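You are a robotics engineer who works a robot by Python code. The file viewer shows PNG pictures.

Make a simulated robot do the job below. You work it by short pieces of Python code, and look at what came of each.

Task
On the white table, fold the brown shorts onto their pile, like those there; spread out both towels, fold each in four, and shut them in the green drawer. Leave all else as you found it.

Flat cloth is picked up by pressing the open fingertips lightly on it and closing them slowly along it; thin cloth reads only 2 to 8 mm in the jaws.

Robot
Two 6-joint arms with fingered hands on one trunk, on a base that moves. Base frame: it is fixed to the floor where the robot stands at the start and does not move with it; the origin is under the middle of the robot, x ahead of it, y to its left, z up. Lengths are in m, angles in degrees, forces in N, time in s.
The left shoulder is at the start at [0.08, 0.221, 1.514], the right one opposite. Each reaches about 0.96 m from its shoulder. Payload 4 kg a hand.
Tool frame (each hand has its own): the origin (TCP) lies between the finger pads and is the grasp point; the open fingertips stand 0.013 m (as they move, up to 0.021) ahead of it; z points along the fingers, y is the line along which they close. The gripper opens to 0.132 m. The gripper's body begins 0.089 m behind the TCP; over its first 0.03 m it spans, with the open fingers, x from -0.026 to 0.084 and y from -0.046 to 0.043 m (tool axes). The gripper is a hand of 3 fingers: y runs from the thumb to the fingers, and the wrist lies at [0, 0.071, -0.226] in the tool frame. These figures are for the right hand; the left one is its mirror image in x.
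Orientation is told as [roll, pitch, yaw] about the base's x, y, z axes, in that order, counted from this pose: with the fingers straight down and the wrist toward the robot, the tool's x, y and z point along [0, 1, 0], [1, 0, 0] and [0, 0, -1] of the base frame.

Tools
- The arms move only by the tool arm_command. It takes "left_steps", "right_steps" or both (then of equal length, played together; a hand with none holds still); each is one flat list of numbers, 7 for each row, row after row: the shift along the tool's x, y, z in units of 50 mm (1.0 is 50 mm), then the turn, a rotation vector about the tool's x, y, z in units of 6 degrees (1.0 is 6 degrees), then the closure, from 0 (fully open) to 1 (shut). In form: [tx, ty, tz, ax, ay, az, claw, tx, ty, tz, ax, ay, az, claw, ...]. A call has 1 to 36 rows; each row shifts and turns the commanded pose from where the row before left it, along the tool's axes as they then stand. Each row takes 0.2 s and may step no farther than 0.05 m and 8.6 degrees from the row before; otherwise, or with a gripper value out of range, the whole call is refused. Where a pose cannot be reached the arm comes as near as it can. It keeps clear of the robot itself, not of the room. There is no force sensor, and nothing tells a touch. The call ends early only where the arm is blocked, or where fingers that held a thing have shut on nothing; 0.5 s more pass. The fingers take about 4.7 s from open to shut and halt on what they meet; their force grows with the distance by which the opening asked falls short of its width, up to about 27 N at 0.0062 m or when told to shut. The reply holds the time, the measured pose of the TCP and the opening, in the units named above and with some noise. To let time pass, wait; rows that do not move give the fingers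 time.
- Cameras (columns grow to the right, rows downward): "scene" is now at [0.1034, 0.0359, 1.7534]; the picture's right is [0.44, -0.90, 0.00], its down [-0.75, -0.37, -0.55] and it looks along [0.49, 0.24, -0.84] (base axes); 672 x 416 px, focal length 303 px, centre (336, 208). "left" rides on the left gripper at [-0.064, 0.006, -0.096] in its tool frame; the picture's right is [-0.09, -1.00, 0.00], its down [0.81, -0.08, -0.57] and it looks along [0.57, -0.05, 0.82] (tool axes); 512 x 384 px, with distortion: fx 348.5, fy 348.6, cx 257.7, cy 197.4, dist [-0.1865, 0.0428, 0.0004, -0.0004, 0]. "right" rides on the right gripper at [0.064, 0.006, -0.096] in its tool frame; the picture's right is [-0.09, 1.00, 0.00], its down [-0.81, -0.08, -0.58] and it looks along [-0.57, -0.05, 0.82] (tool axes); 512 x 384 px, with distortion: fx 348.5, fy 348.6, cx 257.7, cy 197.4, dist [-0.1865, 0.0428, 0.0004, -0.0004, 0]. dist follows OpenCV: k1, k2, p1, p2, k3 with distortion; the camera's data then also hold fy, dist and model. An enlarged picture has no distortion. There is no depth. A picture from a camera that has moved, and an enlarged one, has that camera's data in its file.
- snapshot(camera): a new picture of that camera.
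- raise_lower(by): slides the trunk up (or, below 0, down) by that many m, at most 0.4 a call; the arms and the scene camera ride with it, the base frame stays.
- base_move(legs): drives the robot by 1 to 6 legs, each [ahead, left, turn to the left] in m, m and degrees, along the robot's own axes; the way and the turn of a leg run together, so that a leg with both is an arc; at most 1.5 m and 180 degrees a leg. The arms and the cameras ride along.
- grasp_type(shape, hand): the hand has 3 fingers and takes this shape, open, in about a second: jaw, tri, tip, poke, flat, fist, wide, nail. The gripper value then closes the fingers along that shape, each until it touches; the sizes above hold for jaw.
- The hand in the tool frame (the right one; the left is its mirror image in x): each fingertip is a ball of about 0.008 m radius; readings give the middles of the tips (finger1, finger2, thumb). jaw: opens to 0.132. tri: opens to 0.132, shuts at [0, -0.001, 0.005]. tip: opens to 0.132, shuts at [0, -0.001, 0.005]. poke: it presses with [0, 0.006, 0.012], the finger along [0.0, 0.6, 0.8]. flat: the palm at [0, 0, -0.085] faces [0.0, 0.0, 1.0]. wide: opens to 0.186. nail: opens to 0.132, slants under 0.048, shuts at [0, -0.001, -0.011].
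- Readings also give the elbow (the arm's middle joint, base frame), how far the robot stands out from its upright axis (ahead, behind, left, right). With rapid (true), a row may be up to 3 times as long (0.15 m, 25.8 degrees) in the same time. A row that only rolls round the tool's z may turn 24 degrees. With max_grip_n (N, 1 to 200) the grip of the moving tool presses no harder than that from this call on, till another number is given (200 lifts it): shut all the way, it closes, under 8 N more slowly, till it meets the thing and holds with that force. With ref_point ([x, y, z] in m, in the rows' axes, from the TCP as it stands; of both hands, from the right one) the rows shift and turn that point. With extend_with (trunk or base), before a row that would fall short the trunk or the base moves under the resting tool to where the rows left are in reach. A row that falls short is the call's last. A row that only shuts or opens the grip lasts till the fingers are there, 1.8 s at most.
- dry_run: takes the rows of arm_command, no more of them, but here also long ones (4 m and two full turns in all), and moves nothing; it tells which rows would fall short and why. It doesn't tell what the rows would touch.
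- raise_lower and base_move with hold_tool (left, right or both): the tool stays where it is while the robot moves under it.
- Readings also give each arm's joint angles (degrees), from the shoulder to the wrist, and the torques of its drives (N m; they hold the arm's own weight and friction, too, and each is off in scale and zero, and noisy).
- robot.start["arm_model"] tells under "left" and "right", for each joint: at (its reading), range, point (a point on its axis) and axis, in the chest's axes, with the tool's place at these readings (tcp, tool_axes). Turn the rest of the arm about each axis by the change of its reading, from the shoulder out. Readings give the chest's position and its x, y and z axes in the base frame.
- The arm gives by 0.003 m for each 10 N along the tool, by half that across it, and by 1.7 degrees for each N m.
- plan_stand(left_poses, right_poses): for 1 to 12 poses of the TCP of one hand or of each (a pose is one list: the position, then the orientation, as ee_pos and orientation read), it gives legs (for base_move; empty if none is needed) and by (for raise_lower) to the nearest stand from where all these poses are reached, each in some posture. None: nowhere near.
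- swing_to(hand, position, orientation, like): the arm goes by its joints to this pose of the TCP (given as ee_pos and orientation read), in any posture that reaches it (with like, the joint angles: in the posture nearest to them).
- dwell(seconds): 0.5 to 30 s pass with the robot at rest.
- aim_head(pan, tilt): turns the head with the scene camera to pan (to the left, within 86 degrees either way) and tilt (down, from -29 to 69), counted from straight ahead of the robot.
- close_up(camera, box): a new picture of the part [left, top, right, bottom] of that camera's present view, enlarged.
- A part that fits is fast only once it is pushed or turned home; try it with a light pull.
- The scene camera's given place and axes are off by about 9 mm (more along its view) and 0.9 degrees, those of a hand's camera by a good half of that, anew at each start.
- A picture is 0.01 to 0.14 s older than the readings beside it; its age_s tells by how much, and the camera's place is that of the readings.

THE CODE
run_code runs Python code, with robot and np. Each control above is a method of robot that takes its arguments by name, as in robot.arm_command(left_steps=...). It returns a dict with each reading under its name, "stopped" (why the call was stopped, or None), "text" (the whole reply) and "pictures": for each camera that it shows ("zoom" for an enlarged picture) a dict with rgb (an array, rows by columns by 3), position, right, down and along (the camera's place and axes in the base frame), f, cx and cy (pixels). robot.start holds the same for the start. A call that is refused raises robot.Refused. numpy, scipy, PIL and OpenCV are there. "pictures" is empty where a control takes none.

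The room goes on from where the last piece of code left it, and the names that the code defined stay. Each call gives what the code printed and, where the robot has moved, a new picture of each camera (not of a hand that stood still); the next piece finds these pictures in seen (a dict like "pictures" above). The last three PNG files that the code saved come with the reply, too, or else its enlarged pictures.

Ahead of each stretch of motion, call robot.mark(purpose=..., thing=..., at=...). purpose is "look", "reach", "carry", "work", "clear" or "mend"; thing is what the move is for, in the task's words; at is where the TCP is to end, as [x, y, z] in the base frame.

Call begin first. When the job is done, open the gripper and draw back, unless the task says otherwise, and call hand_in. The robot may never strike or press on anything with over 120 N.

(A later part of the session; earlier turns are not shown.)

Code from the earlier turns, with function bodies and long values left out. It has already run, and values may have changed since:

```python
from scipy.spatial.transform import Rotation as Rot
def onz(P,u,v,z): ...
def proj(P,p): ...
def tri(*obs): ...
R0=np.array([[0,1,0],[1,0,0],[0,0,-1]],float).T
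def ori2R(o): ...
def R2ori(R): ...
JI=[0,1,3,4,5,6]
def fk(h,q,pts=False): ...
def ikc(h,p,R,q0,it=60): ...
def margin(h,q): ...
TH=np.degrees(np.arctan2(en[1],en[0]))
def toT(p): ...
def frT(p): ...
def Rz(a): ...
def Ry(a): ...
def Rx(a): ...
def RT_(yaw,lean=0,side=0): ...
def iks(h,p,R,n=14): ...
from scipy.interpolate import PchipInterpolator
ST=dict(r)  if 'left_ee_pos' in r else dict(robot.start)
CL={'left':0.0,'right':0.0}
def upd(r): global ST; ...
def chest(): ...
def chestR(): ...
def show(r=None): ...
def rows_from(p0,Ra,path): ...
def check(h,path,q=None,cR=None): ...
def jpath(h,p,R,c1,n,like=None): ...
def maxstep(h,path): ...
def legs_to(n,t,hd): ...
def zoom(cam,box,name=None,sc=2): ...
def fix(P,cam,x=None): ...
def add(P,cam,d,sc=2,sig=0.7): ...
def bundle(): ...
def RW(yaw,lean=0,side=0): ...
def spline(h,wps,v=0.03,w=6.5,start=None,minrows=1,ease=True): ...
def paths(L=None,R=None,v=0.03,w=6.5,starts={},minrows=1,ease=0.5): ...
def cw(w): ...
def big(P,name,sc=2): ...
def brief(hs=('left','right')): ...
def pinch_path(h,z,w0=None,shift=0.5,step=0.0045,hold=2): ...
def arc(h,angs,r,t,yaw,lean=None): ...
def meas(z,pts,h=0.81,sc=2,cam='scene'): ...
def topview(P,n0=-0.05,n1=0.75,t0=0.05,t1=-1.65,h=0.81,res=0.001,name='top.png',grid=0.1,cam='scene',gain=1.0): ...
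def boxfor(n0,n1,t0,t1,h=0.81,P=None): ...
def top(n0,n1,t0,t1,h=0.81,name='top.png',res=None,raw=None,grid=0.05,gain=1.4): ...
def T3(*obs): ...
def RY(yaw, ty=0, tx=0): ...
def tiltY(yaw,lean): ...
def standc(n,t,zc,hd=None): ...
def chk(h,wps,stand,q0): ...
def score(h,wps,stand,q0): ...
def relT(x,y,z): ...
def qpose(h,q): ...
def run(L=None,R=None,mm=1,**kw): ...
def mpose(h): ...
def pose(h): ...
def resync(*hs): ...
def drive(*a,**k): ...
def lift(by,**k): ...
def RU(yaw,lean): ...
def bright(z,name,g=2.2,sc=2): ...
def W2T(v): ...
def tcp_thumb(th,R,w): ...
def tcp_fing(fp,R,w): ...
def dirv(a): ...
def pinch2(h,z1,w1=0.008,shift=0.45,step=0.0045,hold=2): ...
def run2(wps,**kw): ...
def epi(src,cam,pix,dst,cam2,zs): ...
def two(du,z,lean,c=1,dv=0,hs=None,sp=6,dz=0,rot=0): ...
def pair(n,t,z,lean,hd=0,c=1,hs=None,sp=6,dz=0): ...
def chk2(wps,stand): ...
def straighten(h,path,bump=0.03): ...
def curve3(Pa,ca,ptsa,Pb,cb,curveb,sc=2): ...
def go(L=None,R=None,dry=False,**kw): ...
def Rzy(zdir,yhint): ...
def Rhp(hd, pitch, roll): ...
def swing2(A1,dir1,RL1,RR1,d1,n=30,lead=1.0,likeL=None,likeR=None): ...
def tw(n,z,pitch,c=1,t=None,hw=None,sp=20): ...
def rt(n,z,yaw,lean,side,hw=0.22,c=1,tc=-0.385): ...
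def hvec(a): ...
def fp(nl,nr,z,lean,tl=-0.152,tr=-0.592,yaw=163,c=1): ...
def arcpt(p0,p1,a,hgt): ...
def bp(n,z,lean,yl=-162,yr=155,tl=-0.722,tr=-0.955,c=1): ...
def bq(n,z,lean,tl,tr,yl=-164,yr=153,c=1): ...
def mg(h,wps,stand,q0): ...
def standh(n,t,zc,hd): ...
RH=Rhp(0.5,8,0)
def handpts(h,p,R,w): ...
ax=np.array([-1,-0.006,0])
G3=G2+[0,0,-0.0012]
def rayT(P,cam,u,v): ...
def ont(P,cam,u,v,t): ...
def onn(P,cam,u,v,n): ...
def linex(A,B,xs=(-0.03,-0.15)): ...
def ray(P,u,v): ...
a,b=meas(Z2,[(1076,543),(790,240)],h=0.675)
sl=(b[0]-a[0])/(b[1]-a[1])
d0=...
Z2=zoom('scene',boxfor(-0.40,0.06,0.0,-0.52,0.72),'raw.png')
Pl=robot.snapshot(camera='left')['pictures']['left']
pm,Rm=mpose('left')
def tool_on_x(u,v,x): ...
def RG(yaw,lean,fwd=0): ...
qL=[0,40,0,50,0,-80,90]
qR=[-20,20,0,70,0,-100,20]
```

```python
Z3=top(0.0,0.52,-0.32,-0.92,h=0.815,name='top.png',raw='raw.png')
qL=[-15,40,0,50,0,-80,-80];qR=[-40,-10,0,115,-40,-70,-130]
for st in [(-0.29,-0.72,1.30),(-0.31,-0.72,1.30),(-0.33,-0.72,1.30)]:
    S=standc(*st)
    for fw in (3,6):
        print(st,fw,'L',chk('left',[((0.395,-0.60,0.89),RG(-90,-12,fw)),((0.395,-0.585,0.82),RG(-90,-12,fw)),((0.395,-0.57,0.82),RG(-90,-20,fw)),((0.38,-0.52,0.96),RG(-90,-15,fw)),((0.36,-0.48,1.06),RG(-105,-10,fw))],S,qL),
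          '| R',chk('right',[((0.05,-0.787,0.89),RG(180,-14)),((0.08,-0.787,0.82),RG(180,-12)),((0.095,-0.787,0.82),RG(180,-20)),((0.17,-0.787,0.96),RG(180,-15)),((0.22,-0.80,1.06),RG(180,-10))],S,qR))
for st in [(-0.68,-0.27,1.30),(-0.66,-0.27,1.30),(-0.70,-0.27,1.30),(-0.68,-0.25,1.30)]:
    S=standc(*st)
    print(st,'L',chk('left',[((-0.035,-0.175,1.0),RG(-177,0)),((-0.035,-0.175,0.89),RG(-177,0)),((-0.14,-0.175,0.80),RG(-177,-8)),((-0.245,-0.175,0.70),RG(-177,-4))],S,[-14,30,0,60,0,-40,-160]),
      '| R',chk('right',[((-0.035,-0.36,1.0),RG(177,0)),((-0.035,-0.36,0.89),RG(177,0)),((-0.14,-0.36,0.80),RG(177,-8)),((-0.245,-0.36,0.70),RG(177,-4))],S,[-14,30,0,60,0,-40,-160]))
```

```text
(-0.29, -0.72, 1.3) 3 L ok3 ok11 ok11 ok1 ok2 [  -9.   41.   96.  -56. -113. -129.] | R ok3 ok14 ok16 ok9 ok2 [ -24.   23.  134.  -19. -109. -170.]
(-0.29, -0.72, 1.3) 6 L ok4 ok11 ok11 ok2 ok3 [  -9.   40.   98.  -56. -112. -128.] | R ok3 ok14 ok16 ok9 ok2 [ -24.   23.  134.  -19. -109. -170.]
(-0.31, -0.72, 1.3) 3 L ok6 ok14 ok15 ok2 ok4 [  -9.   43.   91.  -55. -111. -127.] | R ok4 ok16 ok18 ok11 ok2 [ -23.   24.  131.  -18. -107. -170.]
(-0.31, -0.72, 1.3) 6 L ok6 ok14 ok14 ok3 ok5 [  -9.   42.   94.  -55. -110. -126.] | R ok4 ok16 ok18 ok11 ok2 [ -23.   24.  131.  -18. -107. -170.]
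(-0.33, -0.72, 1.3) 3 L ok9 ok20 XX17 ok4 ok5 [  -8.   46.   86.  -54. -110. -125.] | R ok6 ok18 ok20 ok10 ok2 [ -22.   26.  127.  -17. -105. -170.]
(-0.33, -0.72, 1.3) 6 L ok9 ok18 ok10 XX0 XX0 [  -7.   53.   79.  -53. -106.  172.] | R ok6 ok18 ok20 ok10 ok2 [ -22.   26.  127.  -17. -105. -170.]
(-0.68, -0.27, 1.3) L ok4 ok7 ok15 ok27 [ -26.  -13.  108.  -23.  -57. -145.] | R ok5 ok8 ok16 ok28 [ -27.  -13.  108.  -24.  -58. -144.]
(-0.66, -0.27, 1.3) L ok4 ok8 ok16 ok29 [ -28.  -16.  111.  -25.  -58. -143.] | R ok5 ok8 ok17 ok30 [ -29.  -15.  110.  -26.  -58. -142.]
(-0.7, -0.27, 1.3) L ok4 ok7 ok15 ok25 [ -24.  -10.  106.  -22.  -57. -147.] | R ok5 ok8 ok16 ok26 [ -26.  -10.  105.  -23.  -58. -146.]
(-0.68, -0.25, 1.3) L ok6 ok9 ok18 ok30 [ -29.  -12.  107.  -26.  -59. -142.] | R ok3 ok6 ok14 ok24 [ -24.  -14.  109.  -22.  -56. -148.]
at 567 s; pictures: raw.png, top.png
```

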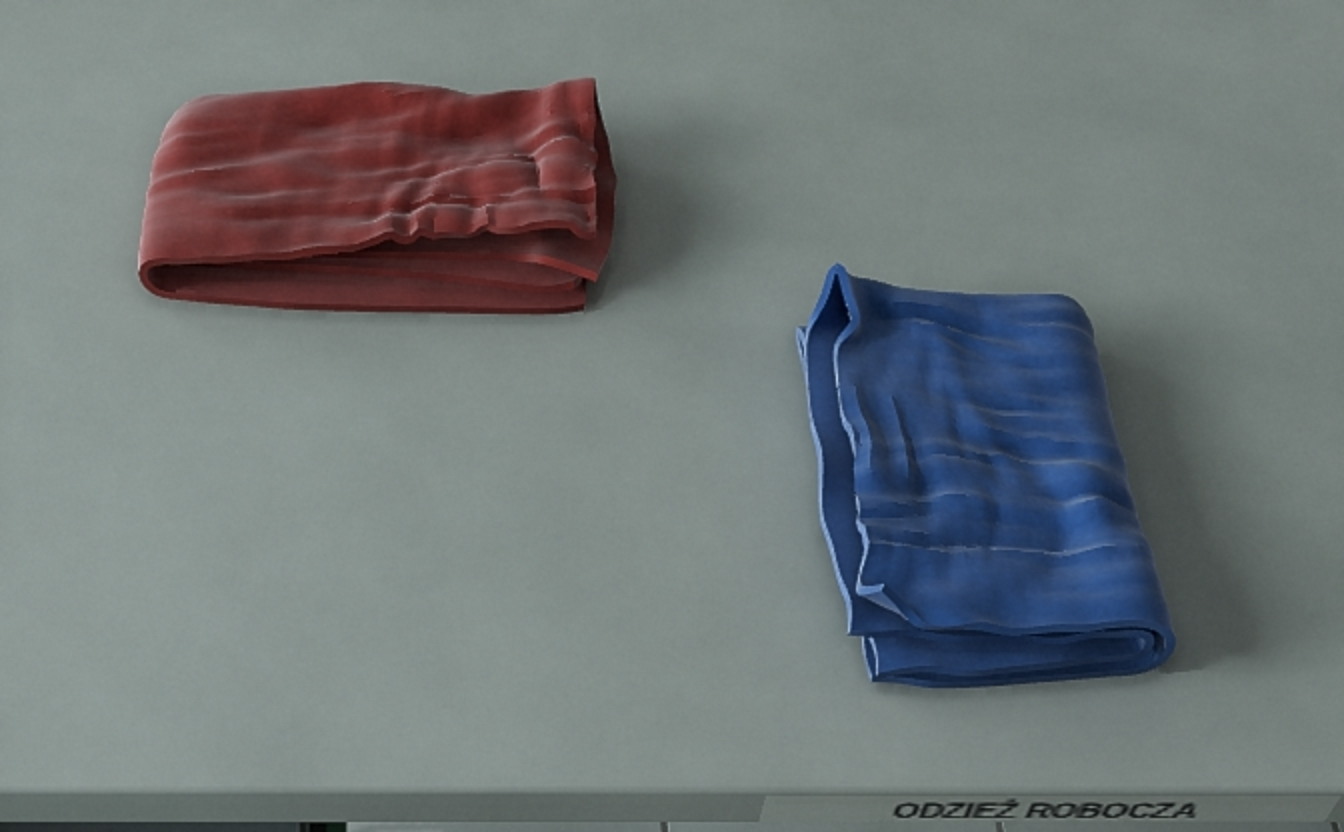

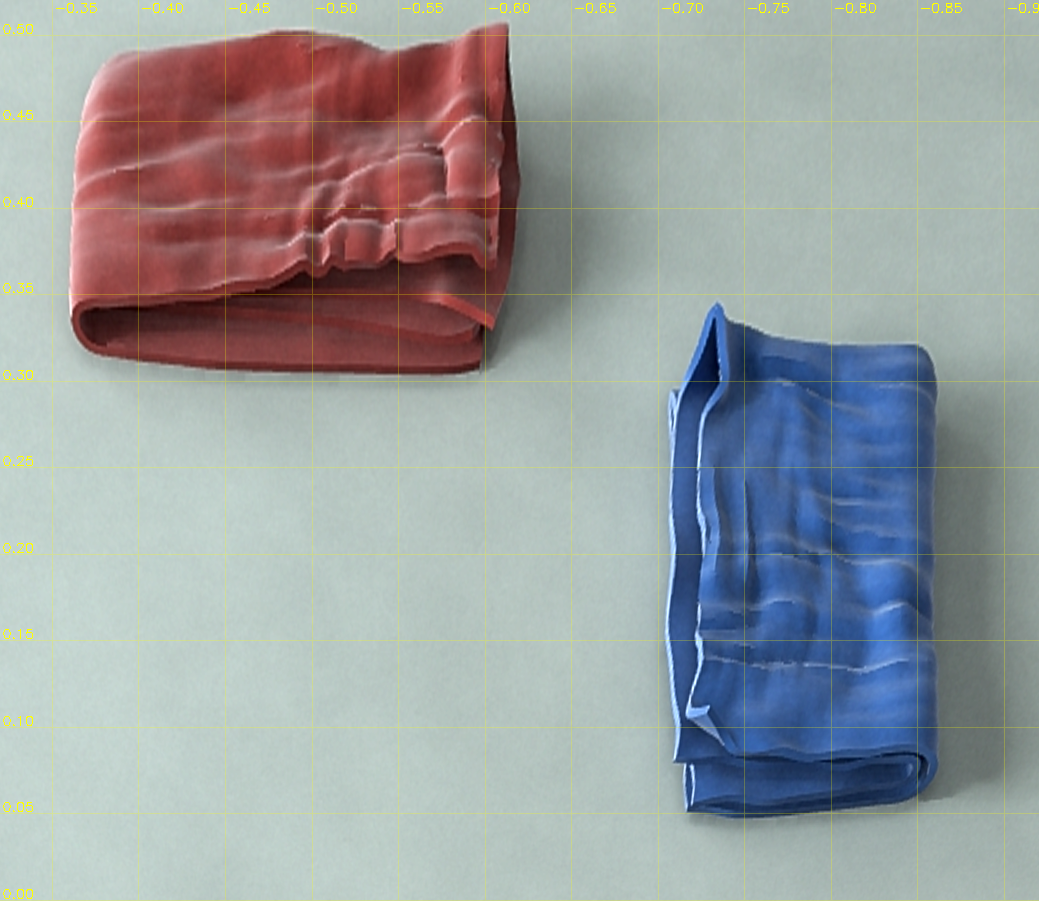

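```python
STAND=(-0.31,-0.72)
cb,Ab=chestR();cs,As=standc(*STAND,1.30)
def now_for(pT,R):  # pose to hold now so that it is (pT,R) once the base is at STAND
    return cb+Ab@(As.T@(frT(pT)-cs)),Ab@As.T@R
pLp,RLp=now_for((0.385,-0.595,0.90),RG(-90,-8,4));pRp,RRp=now_for((0.045,-0.787,0.89),RG(180,-14))
print(toT(pLp),toT(pRp))
p0=toT(pose('left')[0]);print(p0)
wl=[(p0+[0.001,0,0.0005],RH,cw(0.024)),((-0.368,-0.2655,0.727),Rhp(0.5,13,0),cw(0.038)),((-0.387,-0.2655,0.738),Rhp(0.5,24,0),cw(0.044)),((-0.385,-0.266,0.79),Rhp(0,36,4),cw(0.05)),((-0.31,-0.275,0.85),Rhp(-2,48,18),cw(0.056)),((-0.16,-0.31,0.89),RG(-52,4,22),cw(0.064)),(toT(pLp),RLp,cw(0.07))]
pl,_=paths(wl,None,v=0.036,w=7);print(len(pl),check('left',pl))
c,A=chestR();q=np.array(ST['left_joint angles'],float)
for pp,R,cl in pl:
    q,e=ikc('left',A.T@(pp-c),A.T@R,q);hp=handpts('left',pp,R,0.132*(1-cl))
    dbar=min(np.hypot(a[0]+0.358,a[2]-0.729)-r-0.005 for a,r in hp);dfr=min(np.hypot(max(0,abs(a[0]+0.321)-0.006),max(0,a[2]-0.775))-r for a,r in hp)
    print(np.round(toT(pp),3),round(0.132*(1-cl),3),np.round(q[JI]).astype(int),round(e,4),'bar',round(dbar,3),'front',round(dfr,3))
```

```text
[-0.0101 -0.3556  0.8995] [-0.3489 -0.5497  0.8902]
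[-0.3551 -0.2655  0.727 ]
37 {'err': np.float64(0.139), 'margin': np.float64(0.0), 'maxstep': np.float64(15.0), 'elbow_z': np.float64(0.924), 'q': [-18.0, 44.0, 0.0, 61.0, -50.0, -111.0, -87.0]}
[-0.355 -0.266  0.727] 0.002 [ -3 -45 110  -6 -23   8] 0.0001 bar -0.001 front 0.012
[-0.355 -0.266  0.727] 0.005 [ -3 -45 110  -6 -23   8] 0.0 bar 0.0 front 0.012
[-0.354 -0.266  0.727] 0.009 [ -3 -45 110  -6 -23   8] 0.0 bar 0.002 front 0.012
[-0.354 -0.266  0.727] 0.012 [ -3 -45 110  -6 -23   8] 0.0002 bar 0.003 front 0.011
[-0.354 -0.266  0.727] 0.016 [ -3 -45 110  -6 -23   8] 0.0 bar 0.005 front 0.011
[-0.354 -0.266  0.728] 0.02 [ -3 -45 110  -6 -23   8] 0.0 bar 0.007 front 0.011
[-0.354 -0.266  0.728] 0.024 [ -3 -45 110  -6 -23   7] 0.0 bar 0.009 front 0.01
[-0.356 -0.266  0.727] 0.029 [ -3 -45 111  -5 -26   7] 0.0 bar 0.009 front 0.012
[-0.362 -0.266  0.727] 0.034 [ -3 -46 112  -4 -28   6] 0.0001 bar 0.009 front 0.016
[-0.369 -0.265  0.727] 0.038 [ -3 -47 114  -4 -31   6] 0.0 bar 0.01 front 0.021
[-0.382 -0.265  0.732] 0.042 [ -3 -49 119  -2 -40   5] 0.0 bar 0.016 front 0.031
[-0.387 -0.266  0.742] 0.045 [ -2 -49 125  -1 -51   2] 0.0 bar 0.027 front 0.033
[-0.386 -0.266  0.771] 0.048 [  1 -48 132   2 -66   0] 0.0001 bar 0.031 front 0.034
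[-0.382 -0.266  0.798] 0.051 [  3 -45 138   4 -81   1] 0.0 bar 0.045 front 0.047
[-0.357 -0.269  0.824] 0.053 [  3 -37 141   7 -96   5] 0.0 bar 0.056 front 0.046
[-0.322 -0.273  0.844] 0.055 [   3  -27  141   11 -110   10] 0.0 bar 0.076 front 0.038
[-0.3   -0.277  0.854] 0.056 [   3  -20  139   11 -115   11] 0.0165 bar 0.091 front 0.044
[-0.282 -0.28   0.86 ] 0.057 [   1  -15  137    8 -115    6] 0.0508 bar 0.097 front 0.051
[-0.267 -0.283  0.866] 0.058 [  -1  -10  136    3 -115    0] 0.0806 bar 0.104 front 0.06
[-0.253 -0.286  0.871] 0.059 [  -3   -7  134   -1 -115   -6] 0.105 bar 0.113 front 0.07
[-0.24  -0.289  0.875] 0.06 [  -5   -3  132   -6 -115  -14] 0.1233 bar 0.122 front 0.076
[-0.228 -0.292  0.878] 0.06 [  -6    0  130  -12 -115  -21] 0.1347 bar 0.133 front 0.083
[-0.216 -0.295  0.881] 0.061 [  -8    3  128  -17 -115  -29] 0.139 bar 0.144 front 0.092
[-0.203 -0.299  0.884] 0.062 [ -10    5  125  -23 -115  -36] 0.1366 bar 0.157 front 0.102
[-0.19  -0.302  0.886] 0.063 [ -11    8  122  -27 -115  -44] 0.1287 bar 0.171 front 0.114
[-0.176 -0.306  0.888] 0.063 [ -12   10  118  -32 -115  -50] 0.1164 bar 0.186 front 0.129
[-0.161 -0.31   0.89 ] 0.064 [ -13   13  115  -35 -115  -56] 0.1009 bar 0.203 front 0.145
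[-0.145 -0.314  0.892] 0.065 [ -14   16  110  -38 -115  -62] 0.0936 bar 0.222 front 0.164
[-0.129 -0.319  0.893] 0.065 [ -14   20  105  -41 -115  -67] 0.0842 bar 0.243 front 0.185
[-0.112 -0.324  0.895] 0.066 [ -15   23   99  -43 -115  -72] 0.0725 bar 0.263 front 0.206
[-0.095 -0.329  0.896] 0.067 [ -15   26   94  -45 -115  -75] 0.0593 bar 0.28 front 0.223
[-0.078 -0.334  0.897] 0.068 [ -16   30   88  -46 -115  -79] 0.0452 bar 0.294 front 0.236
[-0.063 -0.339  0.898] 0.068 [ -16   33   83  -47 -115  -81] 0.0305 bar 0.307 front 0.249
[-0.048 -0.344  0.898] 0.069 [ -17   36   77  -48 -115  -83] 0.0158 bar 0.32 front 0.262
[-0.034 -0.348  0.899] 0.069 [ -17   39   72  -49 -115  -85] 0.0012 bar 0.332 front 0.274
[-0.021 -0.352  0.899] 0.07 [ -18   42   66  -50 -113  -86] 0.0 bar 0.343 front 0.285
[-0.01  -0.356  0.899] 0.07 [ -18   44   61  -50 -111  -87] 0.0 bar 0.353 front 0.296
at 567 s; pictures: none, as the robot has not moved
```

```python
def jspline(h,wps,v=0.036,w=7,ease=0.5,likes={},minrows=1,n=None):
    c,A=chestR();q=np.array(ST[h+'_joint angles'],float);pa,Ra=pose(h)
    q,e=ikc(h,A.T@(pa-c),A.T@Ra,q,200);Qs=[q.copy()];Cs=[CL[h]]
    for i,(p,R,cl) in enumerate(wps):
        q,e=ikc(h,A.T@(frT(p)-c),A.T@R,likes.get(i,q),300);assert e<1e-3,(i,e,q);Qs.append(q.copy());Cs.append(cl)
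    Qs=np.array(Qs);Cs=np.array(Cs);u=np.arange(len(Qs),dtype=float)
    for it in range(4):
        f=PchipInterpolator(u,Qs);s=np.concatenate([np.linspace(u[i],u[i+1],20,endpoint=False) for i in range(len(u)-1)]+[[u[-1]]])
        F=[fk(h,x) for x in f(s)];P=np.array([a for a,b in F]);Rs=Rot.from_matrix([b for a,b in F]);C=np.interp(s,u,Cs)
        d=np.maximum.reduce([np.linalg.norm(np.diff(P,axis=0),axis=1)/v,np.degrees((Rs[:-1].inv()*Rs[1:]).magnitude())/w,np.abs(np.diff(C))/0.045,np.full(len(s)-1,1e-4)])
        cum=np.r_[0,np.cumsum(d)]
        if it<3: u=cum[::20]
    n=n or max(minrows,int(np.ceil(cum[-1]*(1+0.5*ease))));x=np.arange(1,n+1)/n;x=(1-ease)*x+ease*(3*x*x-2*x**3)
    ss=np.interp(x*cum[-1],cum,s);out=[]
    for a in ss:
        T,RT=fk(h,f(a));U,_,Vt=np.linalg.svd(RT);out.append((A@T+c,A@U@Vt,float(np.interp(a,u,Cs))))
    out[-1]=(frT(wps[-1][0]),wps[-1][1],wps[-1][2]);return out
def report(h,pl,fn=None,step=1):
    c,A=chestR();q=np.array(ST[h+'_joint angles'],float)
    for k,(pp,R,cl) in enumerate(pl):
        q,e=ikc(h,A.T@(pp-c),A.T@R,q)
        if k%step==0 or k==len(pl)-1: print(np.round(toT(pp),3),round(0.132*(1-cl),3),np.round(q[JI]).astype(int),round(e,4),fn(handpts(h,pp,R,0.132*(1-cl))) if fn else '')
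fn=lambda hp:(round(min(np.hypot(a[0]+0.358,a[2]-0.729)-r-0.005 for a,r in hp),3),round(min(np.hypot(max(0,abs(a[0]+0.321)-0.006),max(0,a[2]-0.775))-r for a,r in hp),3),round(min(a[2]-r for a,r in hp),3))
wl=[(p0+[0.001,0,0.0005],RH,cw(0.024)),((-0.368,-0.2655,0.727),Rhp(0.5,13,0),cw(0.038)),((-0.387,-0.2655,0.738),Rhp(0.5,22,0),cw(0.044)),((-0.375,-0.267,0.80),Rhp(0,32,6),cw(0.05)),(toT(pLp),RLp,cw(0.07))]
pl=jspline('left',wl,v=0.04,w=7.2,ease=0.3);print(len(pl));report('left',pl,fn)
pr=jpath('right',pRp,RRp,cw(0.062),16);pr=[(pose('right')[0],pose('right')[1],CL['right'])]*(len(pl)-16)+pr
print(check('right',pr))
print(robot.dry_run(left_steps=rows_from(*pose('left'),pl),right_steps=rows_from(*pose('right'),pr))['text'][:600])
```

```text
30
[-0.355 -0.265  0.727] 0.004 [ -3 -45 110  -6 -23   8] 0.0001 (np.float64(-0.0), np.float64(0.012), np.float64(0.672))
[-0.354 -0.265  0.727] 0.008 [ -3 -45 110  -6 -23   8] 0.0 (np.float64(0.001), np.float64(0.012), np.float64(0.671))
[-0.354 -0.265  0.727] 0.012 [ -3 -45 110  -6 -23   8] 0.0 (np.float64(0.003), np.float64(0.011), np.float64(0.669))
[-0.354 -0.265  0.727] 0.016 [ -3 -45 110  -6 -23   8] 0.0002 (np.float64(0.005), np.float64(0.011), np.float64(0.666))
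[-0.354 -0.265  0.728] 0.021 [ -3 -45 110  -6 -23   8] 0.0 (np.float64(0.007), np.float64(0.01), np.float64(0.664))
[-0.354 -0.266  0.727] 0.026 [ -3 -45 110  -6 -23   8] 0.0 (np.float64(0.009), np.float64(0.01), np.float64(0.662))
[-0.358 -0.266  0.727] 0.031 [ -3 -46 111  -5 -25   7] 0.0001 (np.float64(0.009), np.float64(0.013), np.float64(0.66))
[-0.365 -0.266  0.727] 0.036 [ -3 -46 113  -4 -28   7] 0.0 (np.float64(0.009), np.float64(0.019), np.float64(0.659))
[-0.379 -0.265  0.729] 0.041 [ -3 -48 117  -3 -35   5] 0.0 (np.float64(0.013), np.float64(0.029), np.float64(0.664))
[-0.386 -0.266  0.744] 0.045 [ -3 -49 124  -1 -48   4] 0.0 (np.float64(0.026), np.float64(0.033), np.float64(0.684))
[-0.378 -0.264  0.78 ] 0.047 [  1 -48 132   3 -63   2] 0.0001 (np.float64(0.025), np.float64(0.035), np.float64(0.725))
[-0.373 -0.27   0.798] 0.051 [  3 -46 137   5 -75  -2] 0.0001 (np.float64(0.036), np.float64(0.044), np.float64(0.748))
[-0.361 -0.279  0.797] 0.053 [  3 -41 137   5 -83  -7] 0.0 (np.float64(0.03), np.float64(0.038), np.float64(0.75))
[-0.339 -0.287  0.801] 0.055 [  2 -36 136   4 -89 -13] 0.0 (np.float64(0.028), np.float64(0.024), np.float64(0.756))
[-0.313 -0.293  0.806] 0.057 [  2 -30 134   3 -94 -19] 0.0 (np.float64(0.036), np.float64(-0.002), np.float64(0.761))
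[-0.284 -0.297  0.811] 0.058 [  1 -24 132   1 -98 -25] 0.0 (np.float64(0.033), np.float64(0.004), np.float64(0.767))
[-0.253 -0.301  0.814] 0.06 [   0  -17  128   -2 -102  -32] 0.0 (np.float64(0.049), np.float64(-0.003), np.float64(0.772))
[-0.221 -0.304  0.816] 0.061 [  -1  -11  124   -5 -104  -37] 0.0 (np.float64(0.078), np.float64(0.021), np.float64(0.778))
[-0.19  -0.307  0.819] 0.062 [  -2   -5  119   -8 -106  -43] 0.0 (np.float64(0.111), np.float64(0.056), np.float64(0.782))
[-0.159 -0.31   0.821] 0.063 [  -4    1  114  -12 -107  -49] 0.0 (np.float64(0.145), np.float64(0.092), np.float64(0.786))
[-0.131 -0.313  0.825] 0.064 [  -5    7  108  -16 -108  -54] 0.0 (np.float64(0.179), np.float64(0.123), np.float64(0.792))
[-0.106 -0.318  0.829] 0.065 [  -7   13  102  -21 -109  -59] 0.0 (np.float64(0.203), np.float64(0.145), np.float64(0.799))
[-0.084 -0.322  0.835] 0.066 [  -8   18   96  -25 -110  -64] 0.0 (np.float64(0.226), np.float64(0.168), np.float64(0.808))
[-0.065 -0.327  0.842] 0.067 [ -10   23   91  -29 -110  -68] 0.0 (np.float64(0.248), np.float64(0.19), np.float64(0.818))
[-0.05  -0.332  0.849] 0.068 [ -11   27   85  -33 -110  -72] 0.0 (np.float64(0.269), np.float64(0.211), np.float64(0.829))
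[-0.038 -0.337  0.858] 0.068 [ -13   31   80  -37 -111  -75] 0.0 (np.float64(0.289), np.float64(0.231), np.float64(0.841))
[-0.028 -0.342  0.868] 0.069 [ -14   35   75  -41 -111  -79] 0.0 (np.float64(0.307), np.float64(0.249), np.float64(0.854))
[-0.02  -0.347  0.878] 0.069 [ -16   38   70  -44 -111  -82] 0.0 (np.float64(0.324), np.float64(0.266), np.float64(0.862))
[-0.015 -0.351  0.889] 0.07 [ -17   41   65  -47 -111  -84] 0.0 (np.float64(0.339), np.float64(0.281), np.float64(0.87))
[-0.01  -0.356  0.899] 0.07 [ -18   44   61  -50 -111  -87] 0.0 (np.float64(0.353), np.float64(0.296), np.float64(0.879))
{'err': np.float64(0.0002), 'margin': np.float64(3.8), 'maxstep': np.float64(2.1), 'elbow_z': np.float64(0.926), 'q': [-46.0, -20.0, 0.0, 143.0, -36.0, -82.0, -143.0]}
every row is in reach
left fingertips at the last pose, as now bent (base frame): [[0.688, 0.347, 0.895], [0.712, 0.343, 0.897], [0.701, 0.352, 0.899]]
right fingertips at the last pose, as now bent (base frame): [[0.302, 0.211, 0.877], [0.306, 0.235, 0.877], [0.364, 0.212, 0.894]]
at 567 s; pictures: scene
```

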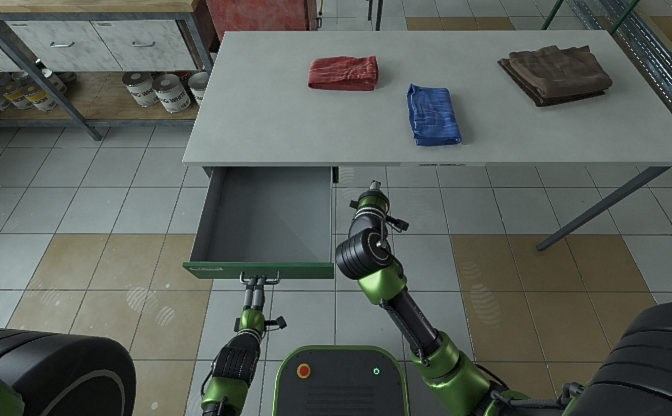

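```python
def wq(h,q6,cl):
    c,A=chestR();q=np.insert(np.array(q6,float),2,0);T,RT=fk(h,q);U,_,Vt=np.linalg.svd(RT);return (toT(A@T+c),A@U@Vt,cl)
wl=[(p0+[0.001,0,0.0005],RH,cw(0.024)),((-0.368,-0.2655,0.727),Rhp(0.5,13,0),cw(0.038)),((-0.387,-0.2655,0.738),Rhp(0.5,21,0),cw(0.044)),((-0.378,-0.267,0.795),Rhp(0,27,3),cw(0.048)),
    wq('left',(2,-28,135,2,-82,-22),cw(0.054)),wq('left',(-5,7,110,-15,-97,-55),cw(0.062)),(toT(pLp),RLp,cw(0.07))]
pl=jspline('left',wl,v=0.04,w=7.2,ease=0.3);print(len(pl));report('left',pl,fn)
pRp,RRp=now_for((0.068,-0.787,0.888),RG(180,-14))
pr=jpath('right',pRp,RRp,cw(0.062),16);pr=[(pose('right')[0],pose('right')[1],CL['right'])]*(len(pl)-16)+pr
print(check('right',pr))
print(robot.dry_run(left_steps=rows_from(*pose('left'),pl),right_steps=rows_from(*pose('right'),pr))['text'][:100])
```

```text
32
[-0.355 -0.265  0.727] 0.004 [ -3 -45 110  -6 -23   8] 0.0001 (np.float64(-0.0), np.float64(0.012), np.float64(0.672))
[-0.354 -0.265  0.727] 0.008 [ -3 -45 110  -6 -23   8] 0.0 (np.float64(0.001), np.float64(0.012), np.float64(0.671))
[-0.354 -0.265  0.727] 0.012 [ -3 -45 110  -6 -23   8] 0.0 (np.float64(0.003), np.float64(0.011), np.float64(0.669))
[-0.354 -0.265  0.727] 0.016 [ -3 -45 110  -6 -23   8] 0.0002 (np.float64(0.005), np.float64(0.011), np.float64(0.666))
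[-0.354 -0.265  0.728] 0.021 [ -3 -45 110  -6 -23   8] 0.0 (np.float64(0.007), np.float64(0.01), np.float64(0.664))
[-0.354 -0.266  0.727] 0.026 [ -3 -45 110  -6 -23   8] 0.0 (np.float64(0.009), np.float64(0.01), np.float64(0.662))
[-0.358 -0.266  0.727] 0.031 [ -3 -45 111  -5 -25   7] 0.0001 (np.float64(0.009), np.float64(0.013), np.float64(0.66))
[-0.365 -0.266  0.727] 0.036 [ -3 -46 113  -5 -28   7] 0.0 (np.float64(0.009), np.float64(0.018), np.float64(0.659))
[-0.379 -0.265  0.728] 0.041 [ -3 -48 116  -3 -35   6] 0.0 (np.float64(0.013), np.float64(0.03), np.float64(0.663))
[-0.384 -0.266  0.748] 0.045 [ -3 -50 124  -1 -46   4] 0.0 (np.float64(0.023), np.float64(0.032), np.float64(0.687))
[-0.375 -0.266  0.784] 0.046 [ -1 -50 131   1 -55   2] 0.0 (np.float64(0.023), np.float64(0.038), np.float64(0.724))
[-0.382 -0.269  0.789] 0.049 [  1 -49 135   3 -65  -2] 0.0 (np.float64(0.034), np.float64(0.044), np.float64(0.735))
[-0.356 -0.276  0.796] 0.051 [  2 -44 135   3 -72  -8] 0.0 (np.float64(0.024), np.float64(0.035), np.float64(0.742))
[-0.321 -0.281  0.813] 0.052 [  2 -38 135   2 -76 -13] 0.0 (np.float64(0.033), np.float64(0.001), np.float64(0.757))
[-0.288 -0.286  0.833] 0.053 [  2 -33 135   2 -79 -17] 0.0 (np.float64(0.04), np.float64(0.016), np.float64(0.774))
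[-0.257 -0.291  0.856] 0.054 [  2 -28 135   2 -82 -22] 0.0 (np.float64(0.07), np.float64(0.02), np.float64(0.795))
[-0.225 -0.297  0.871] 0.056 [  2 -22 134   1 -86 -28] 0.0 (np.float64(0.102), np.float64(0.045), np.float64(0.81))
[-0.195 -0.302  0.873] 0.057 [  1 -16 130  -2 -88 -34] 0.0 (np.float64(0.128), np.float64(0.071), np.float64(0.816))
[-0.168 -0.307  0.869] 0.058 [ -1 -10 126  -4 -91 -39] 0.0 (np.float64(0.153), np.float64(0.096), np.float64(0.817))
[-0.142 -0.312  0.864] 0.059 [ -2  -4 121  -8 -93 -45] 0.0 (np.float64(0.172), np.float64(0.116), np.float64(0.817))
[-0.118 -0.317  0.859] 0.061 [ -3   1 116 -11 -95 -50] 0.0 (np.float64(0.185), np.float64(0.127), np.float64(0.819))
[-0.094 -0.321  0.857] 0.062 [ -5   6 111 -15 -97 -54] 0.0 (np.float64(0.202), np.float64(0.144), np.float64(0.822))
[-0.073 -0.326  0.859] 0.063 [ -6  12 105 -18 -99 -59] 0.0 (np.float64(0.223), np.float64(0.165), np.float64(0.827))
[-0.055 -0.33   0.861] 0.064 [  -8   17  100  -22 -101  -64] 0.0 (np.float64(0.244), np.float64(0.186), np.float64(0.832))
[-0.04  -0.334  0.864] 0.065 [  -9   21   95  -26 -103  -68] 0.0 (np.float64(0.263), np.float64(0.205), np.float64(0.838))
[-0.029 -0.338  0.868] 0.066 [ -11   26   89  -30 -104  -71] 0.0 (np.float64(0.281), np.float64(0.223), np.float64(0.844))
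[-0.021 -0.341  0.872] 0.067 [ -12   30   84  -33 -106  -75] 0.0 (np.float64(0.297), np.float64(0.239), np.float64(0.852))
[-0.015 -0.345  0.877] 0.067 [ -13   33   79  -37 -107  -78] 0.0 (np.float64(0.311), np.float64(0.254), np.float64(0.86))
[-0.012 -0.348  0.882] 0.068 [ -15   36   74  -41 -108  -80] 0.0 (np.float64(0.324), np.float64(0.266), np.float64(0.868))
[-0.01  -0.351  0.888] 0.069 [ -16   39   70  -44 -109  -83] 0.0 (np.float64(0.335), np.float64(0.278), np.float64(0.871))
[-0.01  -0.353  0.894] 0.069 [ -17   42   65  -47 -110  -85] 0.0 (np.float64(0.345), np.float64(0.287), np.float64(0.875))
[-0.01  -0.356  0.899] 0.07 [ -18   44   61  -50 -111  -87] 0.0 (np.float64(0.353), np.float64(0.296), np.float64(0.879))
{'err': np.float64(0.0002), 'margin': np.float64(6.2), 'maxstep': np.float64(2.4), 'elbow_z': np.float64(0.926), 'q': [-42.0, -17.0, 0.0, 141.0, -33.0, -80.0, -146.0]}
every row is in reach
left fingertips at the last pose, as now bent (base frame): [[0.688, 0.347, 0.
at 567 s; pictures: scene
```

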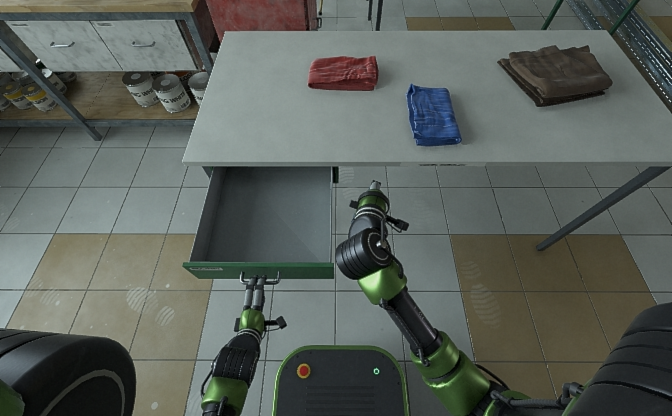

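```python
wl=[(p0+[0.001,0,0.0005],RH,cw(0.024)),((-0.368,-0.2655,0.727),Rhp(0.5,12,0),cw(0.038)),((-0.387,-0.2655,0.742),Rhp(0.5,18,0),cw(0.044)),((-0.383,-0.267,0.80),Rhp(0,21,5),cw(0.048)),
    ((-0.335,-0.275,0.858),Rhp(0,24,16),cw(0.052)),((-0.24,-0.295,0.878),pl[17][1],cw(0.057)),((-0.10,-0.325,0.888),pl[22][1],cw(0.063)),(toT(pLp),RLp,cw(0.07))]
pl2,_=paths(wl,None,v=0.04,w=7.2,ease=0.3);print(len(pl2));report('left',pl2,fn)
pr=jpath('right',pRp,RRp,cw(0.062),14);pr=[(pose('right')[0],pose('right')[1],CL['right'])]*(len(pl2)-14)+pr
print(robot.dry_run(left_steps=rows_from(*pose('left'),pl2),right_steps=rows_from(*pose('right'),pr))['text'][:100])
```

```text
34
[-0.355 -0.266  0.727] 0.004 [ -3 -45 110  -6 -23   8] 0.0001 (np.float64(-0.0), np.float64(0.012), np.float64(0.672))
[-0.354 -0.266  0.727] 0.008 [ -3 -45 110  -6 -23   8] 0.0001 (np.float64(0.001), np.float64(0.012), np.float64(0.671))
[-0.354 -0.266  0.727] 0.012 [ -3 -45 110  -6 -23   8] 0.0 (np.float64(0.003), np.float64(0.011), np.float64(0.669))
[-0.354 -0.266  0.727] 0.016 [ -3 -45 110  -6 -23   8] 0.0001 (np.float64(0.005), np.float64(0.011), np.float64(0.667))
[-0.354 -0.266  0.728] 0.021 [ -3 -45 110  -6 -23   8] 0.0002 (np.float64(0.007), np.float64(0.01), np.float64(0.664))
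[-0.354 -0.266  0.728] 0.025 [ -3 -45 110  -5 -24   7] 0.0 (np.float64(0.009), np.float64(0.01), np.float64(0.662))
[-0.358 -0.266  0.727] 0.03 [ -3 -45 111  -5 -26   7] 0.0001 (np.float64(0.01), np.float64(0.013), np.float64(0.661))
[-0.364 -0.266  0.727] 0.035 [ -3 -46 112  -5 -27   7] 0.0001 (np.float64(0.01), np.float64(0.018), np.float64(0.659))
[-0.377 -0.265  0.731] 0.041 [ -4 -48 116  -4 -32   6] 0.0 (np.float64(0.015), np.float64(0.029), np.float64(0.664))
[-0.387 -0.266  0.752] 0.045 [ -2 -51 123   0 -40   2] 0.0001 (np.float64(0.023), np.float64(0.036), np.float64(0.687))
[-0.384 -0.267  0.793] 0.047 [  3 -53 131   6 -49  -3] 0.0 (np.float64(0.033), np.float64(0.052), np.float64(0.729))
[-0.369 -0.27   0.828] 0.05 [  5 -51 138  10 -60  -2] 0.0 (np.float64(0.057), np.float64(0.047), np.float64(0.766))
[-0.34  -0.274  0.856] 0.052 [  4 -45 141  12 -70   3] 0.0 (np.float64(0.073), np.float64(0.045), np.float64(0.795))
[-0.321 -0.278  0.862] 0.053 [  4 -41 141  11 -75   0] 0.0 (np.float64(0.071), np.float64(0.046), np.float64(0.801))
[-0.307 -0.28   0.867] 0.053 [  4 -38 141   9 -78  -6] 0.0 (np.float64(0.071), np.float64(0.049), np.float64(0.804))
[-0.295 -0.283  0.87 ] 0.054 [  4 -35 141   7 -80 -12] 0.0 (np.float64(0.072), np.float64(0.042), np.float64(0.806))
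[-0.283 -0.286  0.872] 0.055 [  4 -33 140   5 -82 -18] 0.0 (np.float64(0.076), np.float64(0.038), np.float64(0.809))
[-0.271 -0.288  0.874] 0.056 [  4 -30 139   3 -84 -24] 0.0 (np.float64(0.081), np.float64(0.037), np.float64(0.812))
[-0.256 -0.292  0.876] 0.056 [  3 -26 138   1 -86 -30] 0.0 (np.float64(0.091), np.float64(0.041), np.float64(0.816))
[-0.239 -0.295  0.878] 0.057 [  3 -23 136  -1 -87 -36] 0.0 (np.float64(0.105), np.float64(0.049), np.float64(0.821))
[-0.214 -0.3    0.88 ] 0.058 [  1 -16 133  -4 -93 -41] 0.0 (np.float64(0.127), np.float64(0.069), np.float64(0.829))
[-0.182 -0.307  0.883] 0.06 [ -2  -9 129  -8 -98 -45] 0.0 (np.float64(0.156), np.float64(0.098), np.float64(0.837))
[-0.15  -0.313  0.885] 0.061 [  -3   -1  124  -12 -101  -51] 0.0 (np.float64(0.189), np.float64(0.132), np.float64(0.846))
[-0.121 -0.32   0.886] 0.062 [  -5    5  118  -15 -103  -56] 0.0 (np.float64(0.212), np.float64(0.156), np.float64(0.852))
[-0.099 -0.325  0.888] 0.063 [  -7   10  113  -19 -105  -61] 0.0 (np.float64(0.229), np.float64(0.172), np.float64(0.856))
[-0.083 -0.33   0.89 ] 0.064 [  -8   15  108  -23 -108  -65] 0.0 (np.float64(0.248), np.float64(0.19), np.float64(0.86))
[-0.068 -0.334  0.891] 0.065 [ -10   20  102  -27 -110  -69] 0.0 (np.float64(0.266), np.float64(0.208), np.float64(0.865))
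[-0.054 -0.338  0.893] 0.066 [ -11   24   96  -31 -111  -73] 0.0 (np.float64(0.283), np.float64(0.225), np.float64(0.87))
[-0.042 -0.342  0.894] 0.066 [ -13   28   90  -35 -112  -76] 0.0 (np.float64(0.299), np.float64(0.241), np.float64(0.874))
[-0.032 -0.345  0.895] 0.067 [ -14   32   84  -39 -112  -79] 0.0 (np.float64(0.314), np.float64(0.256), np.float64(0.878))
[-0.024 -0.348  0.897] 0.068 [ -15   36   78  -42 -112  -81] 0.0 (np.float64(0.327), np.float64(0.269), np.float64(0.882))
[-0.017 -0.351  0.898] 0.069 [ -16   39   72  -45 -112  -83] 0.0 (np.float64(0.337), np.float64(0.279), np.float64(0.881))
[-0.013 -0.353  0.899] 0.069 [ -17   42   66  -48 -111  -85] 0.0 (np.float64(0.346), np.float64(0.288), np.float64(0.88))
[-0.01  -0.356  0.899] 0.07 [ -18   44   61  -50 -111  -87] 0.0 (np.float64(0.353), np.float64(0.296), np.float64(0.879))
every row is in reach
left fingertips at the last pose, as now bent (base frame): [[0.689, 0.347, 0.
at 567 s; pictures: scene
```

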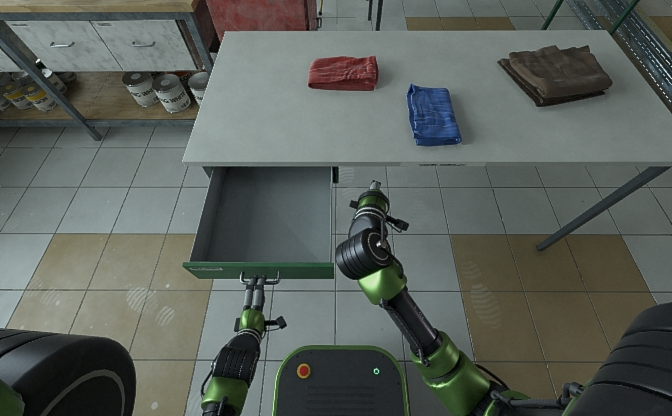

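```python
robot.mark(purpose='clear',thing='green drawer',at=pLp.tolist())
r=go(pl2,pr);brief()
Z2=zoom('scene',boxfor(-0.40,0.06,0.0,-0.52,0.72),'raw.png')
```

```text
l [-0.01   -0.3565  0.8992] [3.9, 7.9, -99.6] w 0.0686 tq 26.01 6.32 0.06 tipz [0.0049, 0.0057, 0.0046] tipy [0.041, 0.0415, -0.0431]
r [-0.3263 -0.5506  0.8884] [-0.1, 14.0, 170.0] w 0.062 tq 3.77 6.9 0.55 tipz [0.0046, 0.0049, 0.0042] tipy [0.0394, 0.0386, -0.0403]
at 575 s; pictures: scene, right, left, raw.png
```

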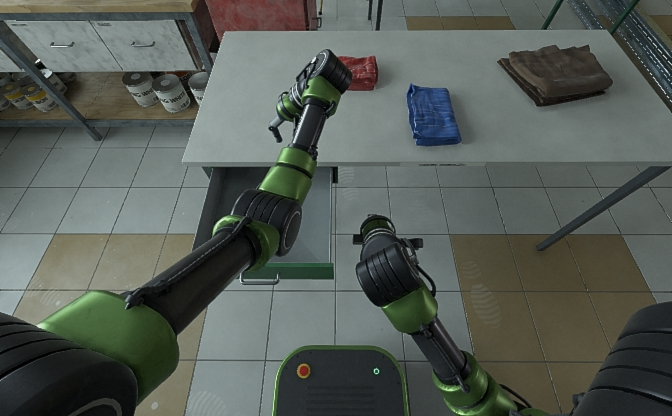

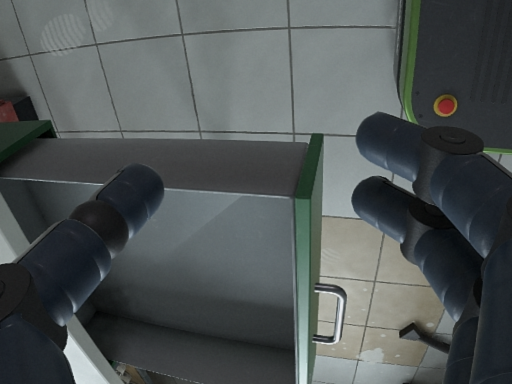

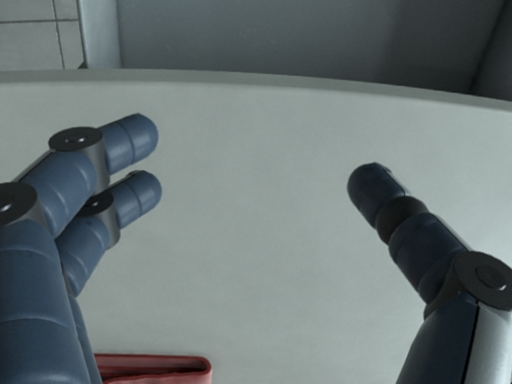

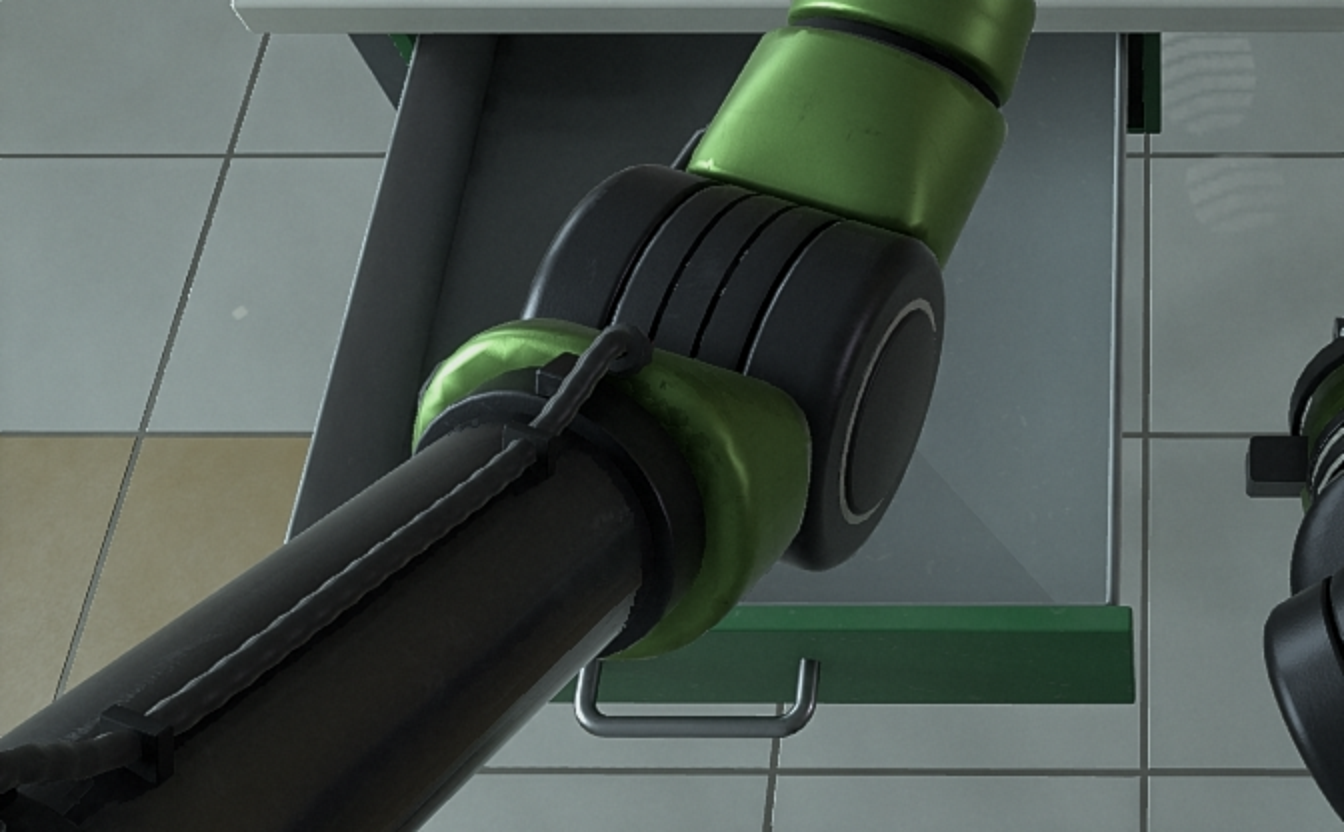

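```python
a,l,dh=legs_to(*STAND,TH);print(a,l,dh)
robot.mark(purpose='reach',thing='towels',at=frT((0.385,-0.595,0.90)).tolist())
r=upd(robot.base_move(legs=[[0.12,float(l+0.012),0.0],[float(a-0.12),-0.012,float(dh)]]));resync();show();print(r['text'][:200])
PL1=robot.snapshot(camera='left')['pictures']['left']; bright(PL1,'l.png',1.3)
PR1=robot.snapshot(camera='right')['pictures']['right']; bright(PR1,'r.png',1.3)
Z4=zoom('scene',boxfor(0.0,0.52,-0.32,-0.92,0.82),'raw.png')
```

```text
0.3881160009951487 -0.2379855381861683 -0.662264677069544
t 578.4 stopped None base [0.3331, 0.0379, -10.9] baseT [-0.3157 -0.7273] chest z 1.3006
  left T [ 0.3745 -0.6074  0.9007] ori [4.1, 7.9, -100.2] w 0.0686 q [-18.3, 43.6, 0.0, 62.7, -50.6, -111.5, -87.3]
     tips [[-0.0121, 0.041, 0.0049], [0.0125, 0.0415, 0.0057], [-0.0004, -0.0431, 0.0046]] tq [0.97, 26.07, -0.09, 6.47, -0.59, 0.04, 0.07]
  right T [ 0.0563 -0.7976  0.8892] ori [-0.1, 14.1, 169.4] w 0.062 q [-42.5, -17.7, 0.0, 141.6, -33.6, -80.2, -145.4]
     tips [[0.0118, 0.0394, 0.0046], [-0.0118, 0.0386, 0.0049], [0.0, -0.0403, 0.0042]] tq [0.17, 3.47, 0.04, 6.89, -0.31, 0.69, 0.04]
time: 578.4
left_ee_pos: [1.0336, 0.0305, 0.9007]
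left_orientation: [4.1, 7.9, -100.2]
left_grip_width: 0.0686
left_shape: jaw
left_fingertips: [[-0.0121, 0.041, 0.0049], [0.0125, 0.0415, 0.0057], [-0
at 578 s; pictures: scene, right, left, l.png, r.png, raw.png
```

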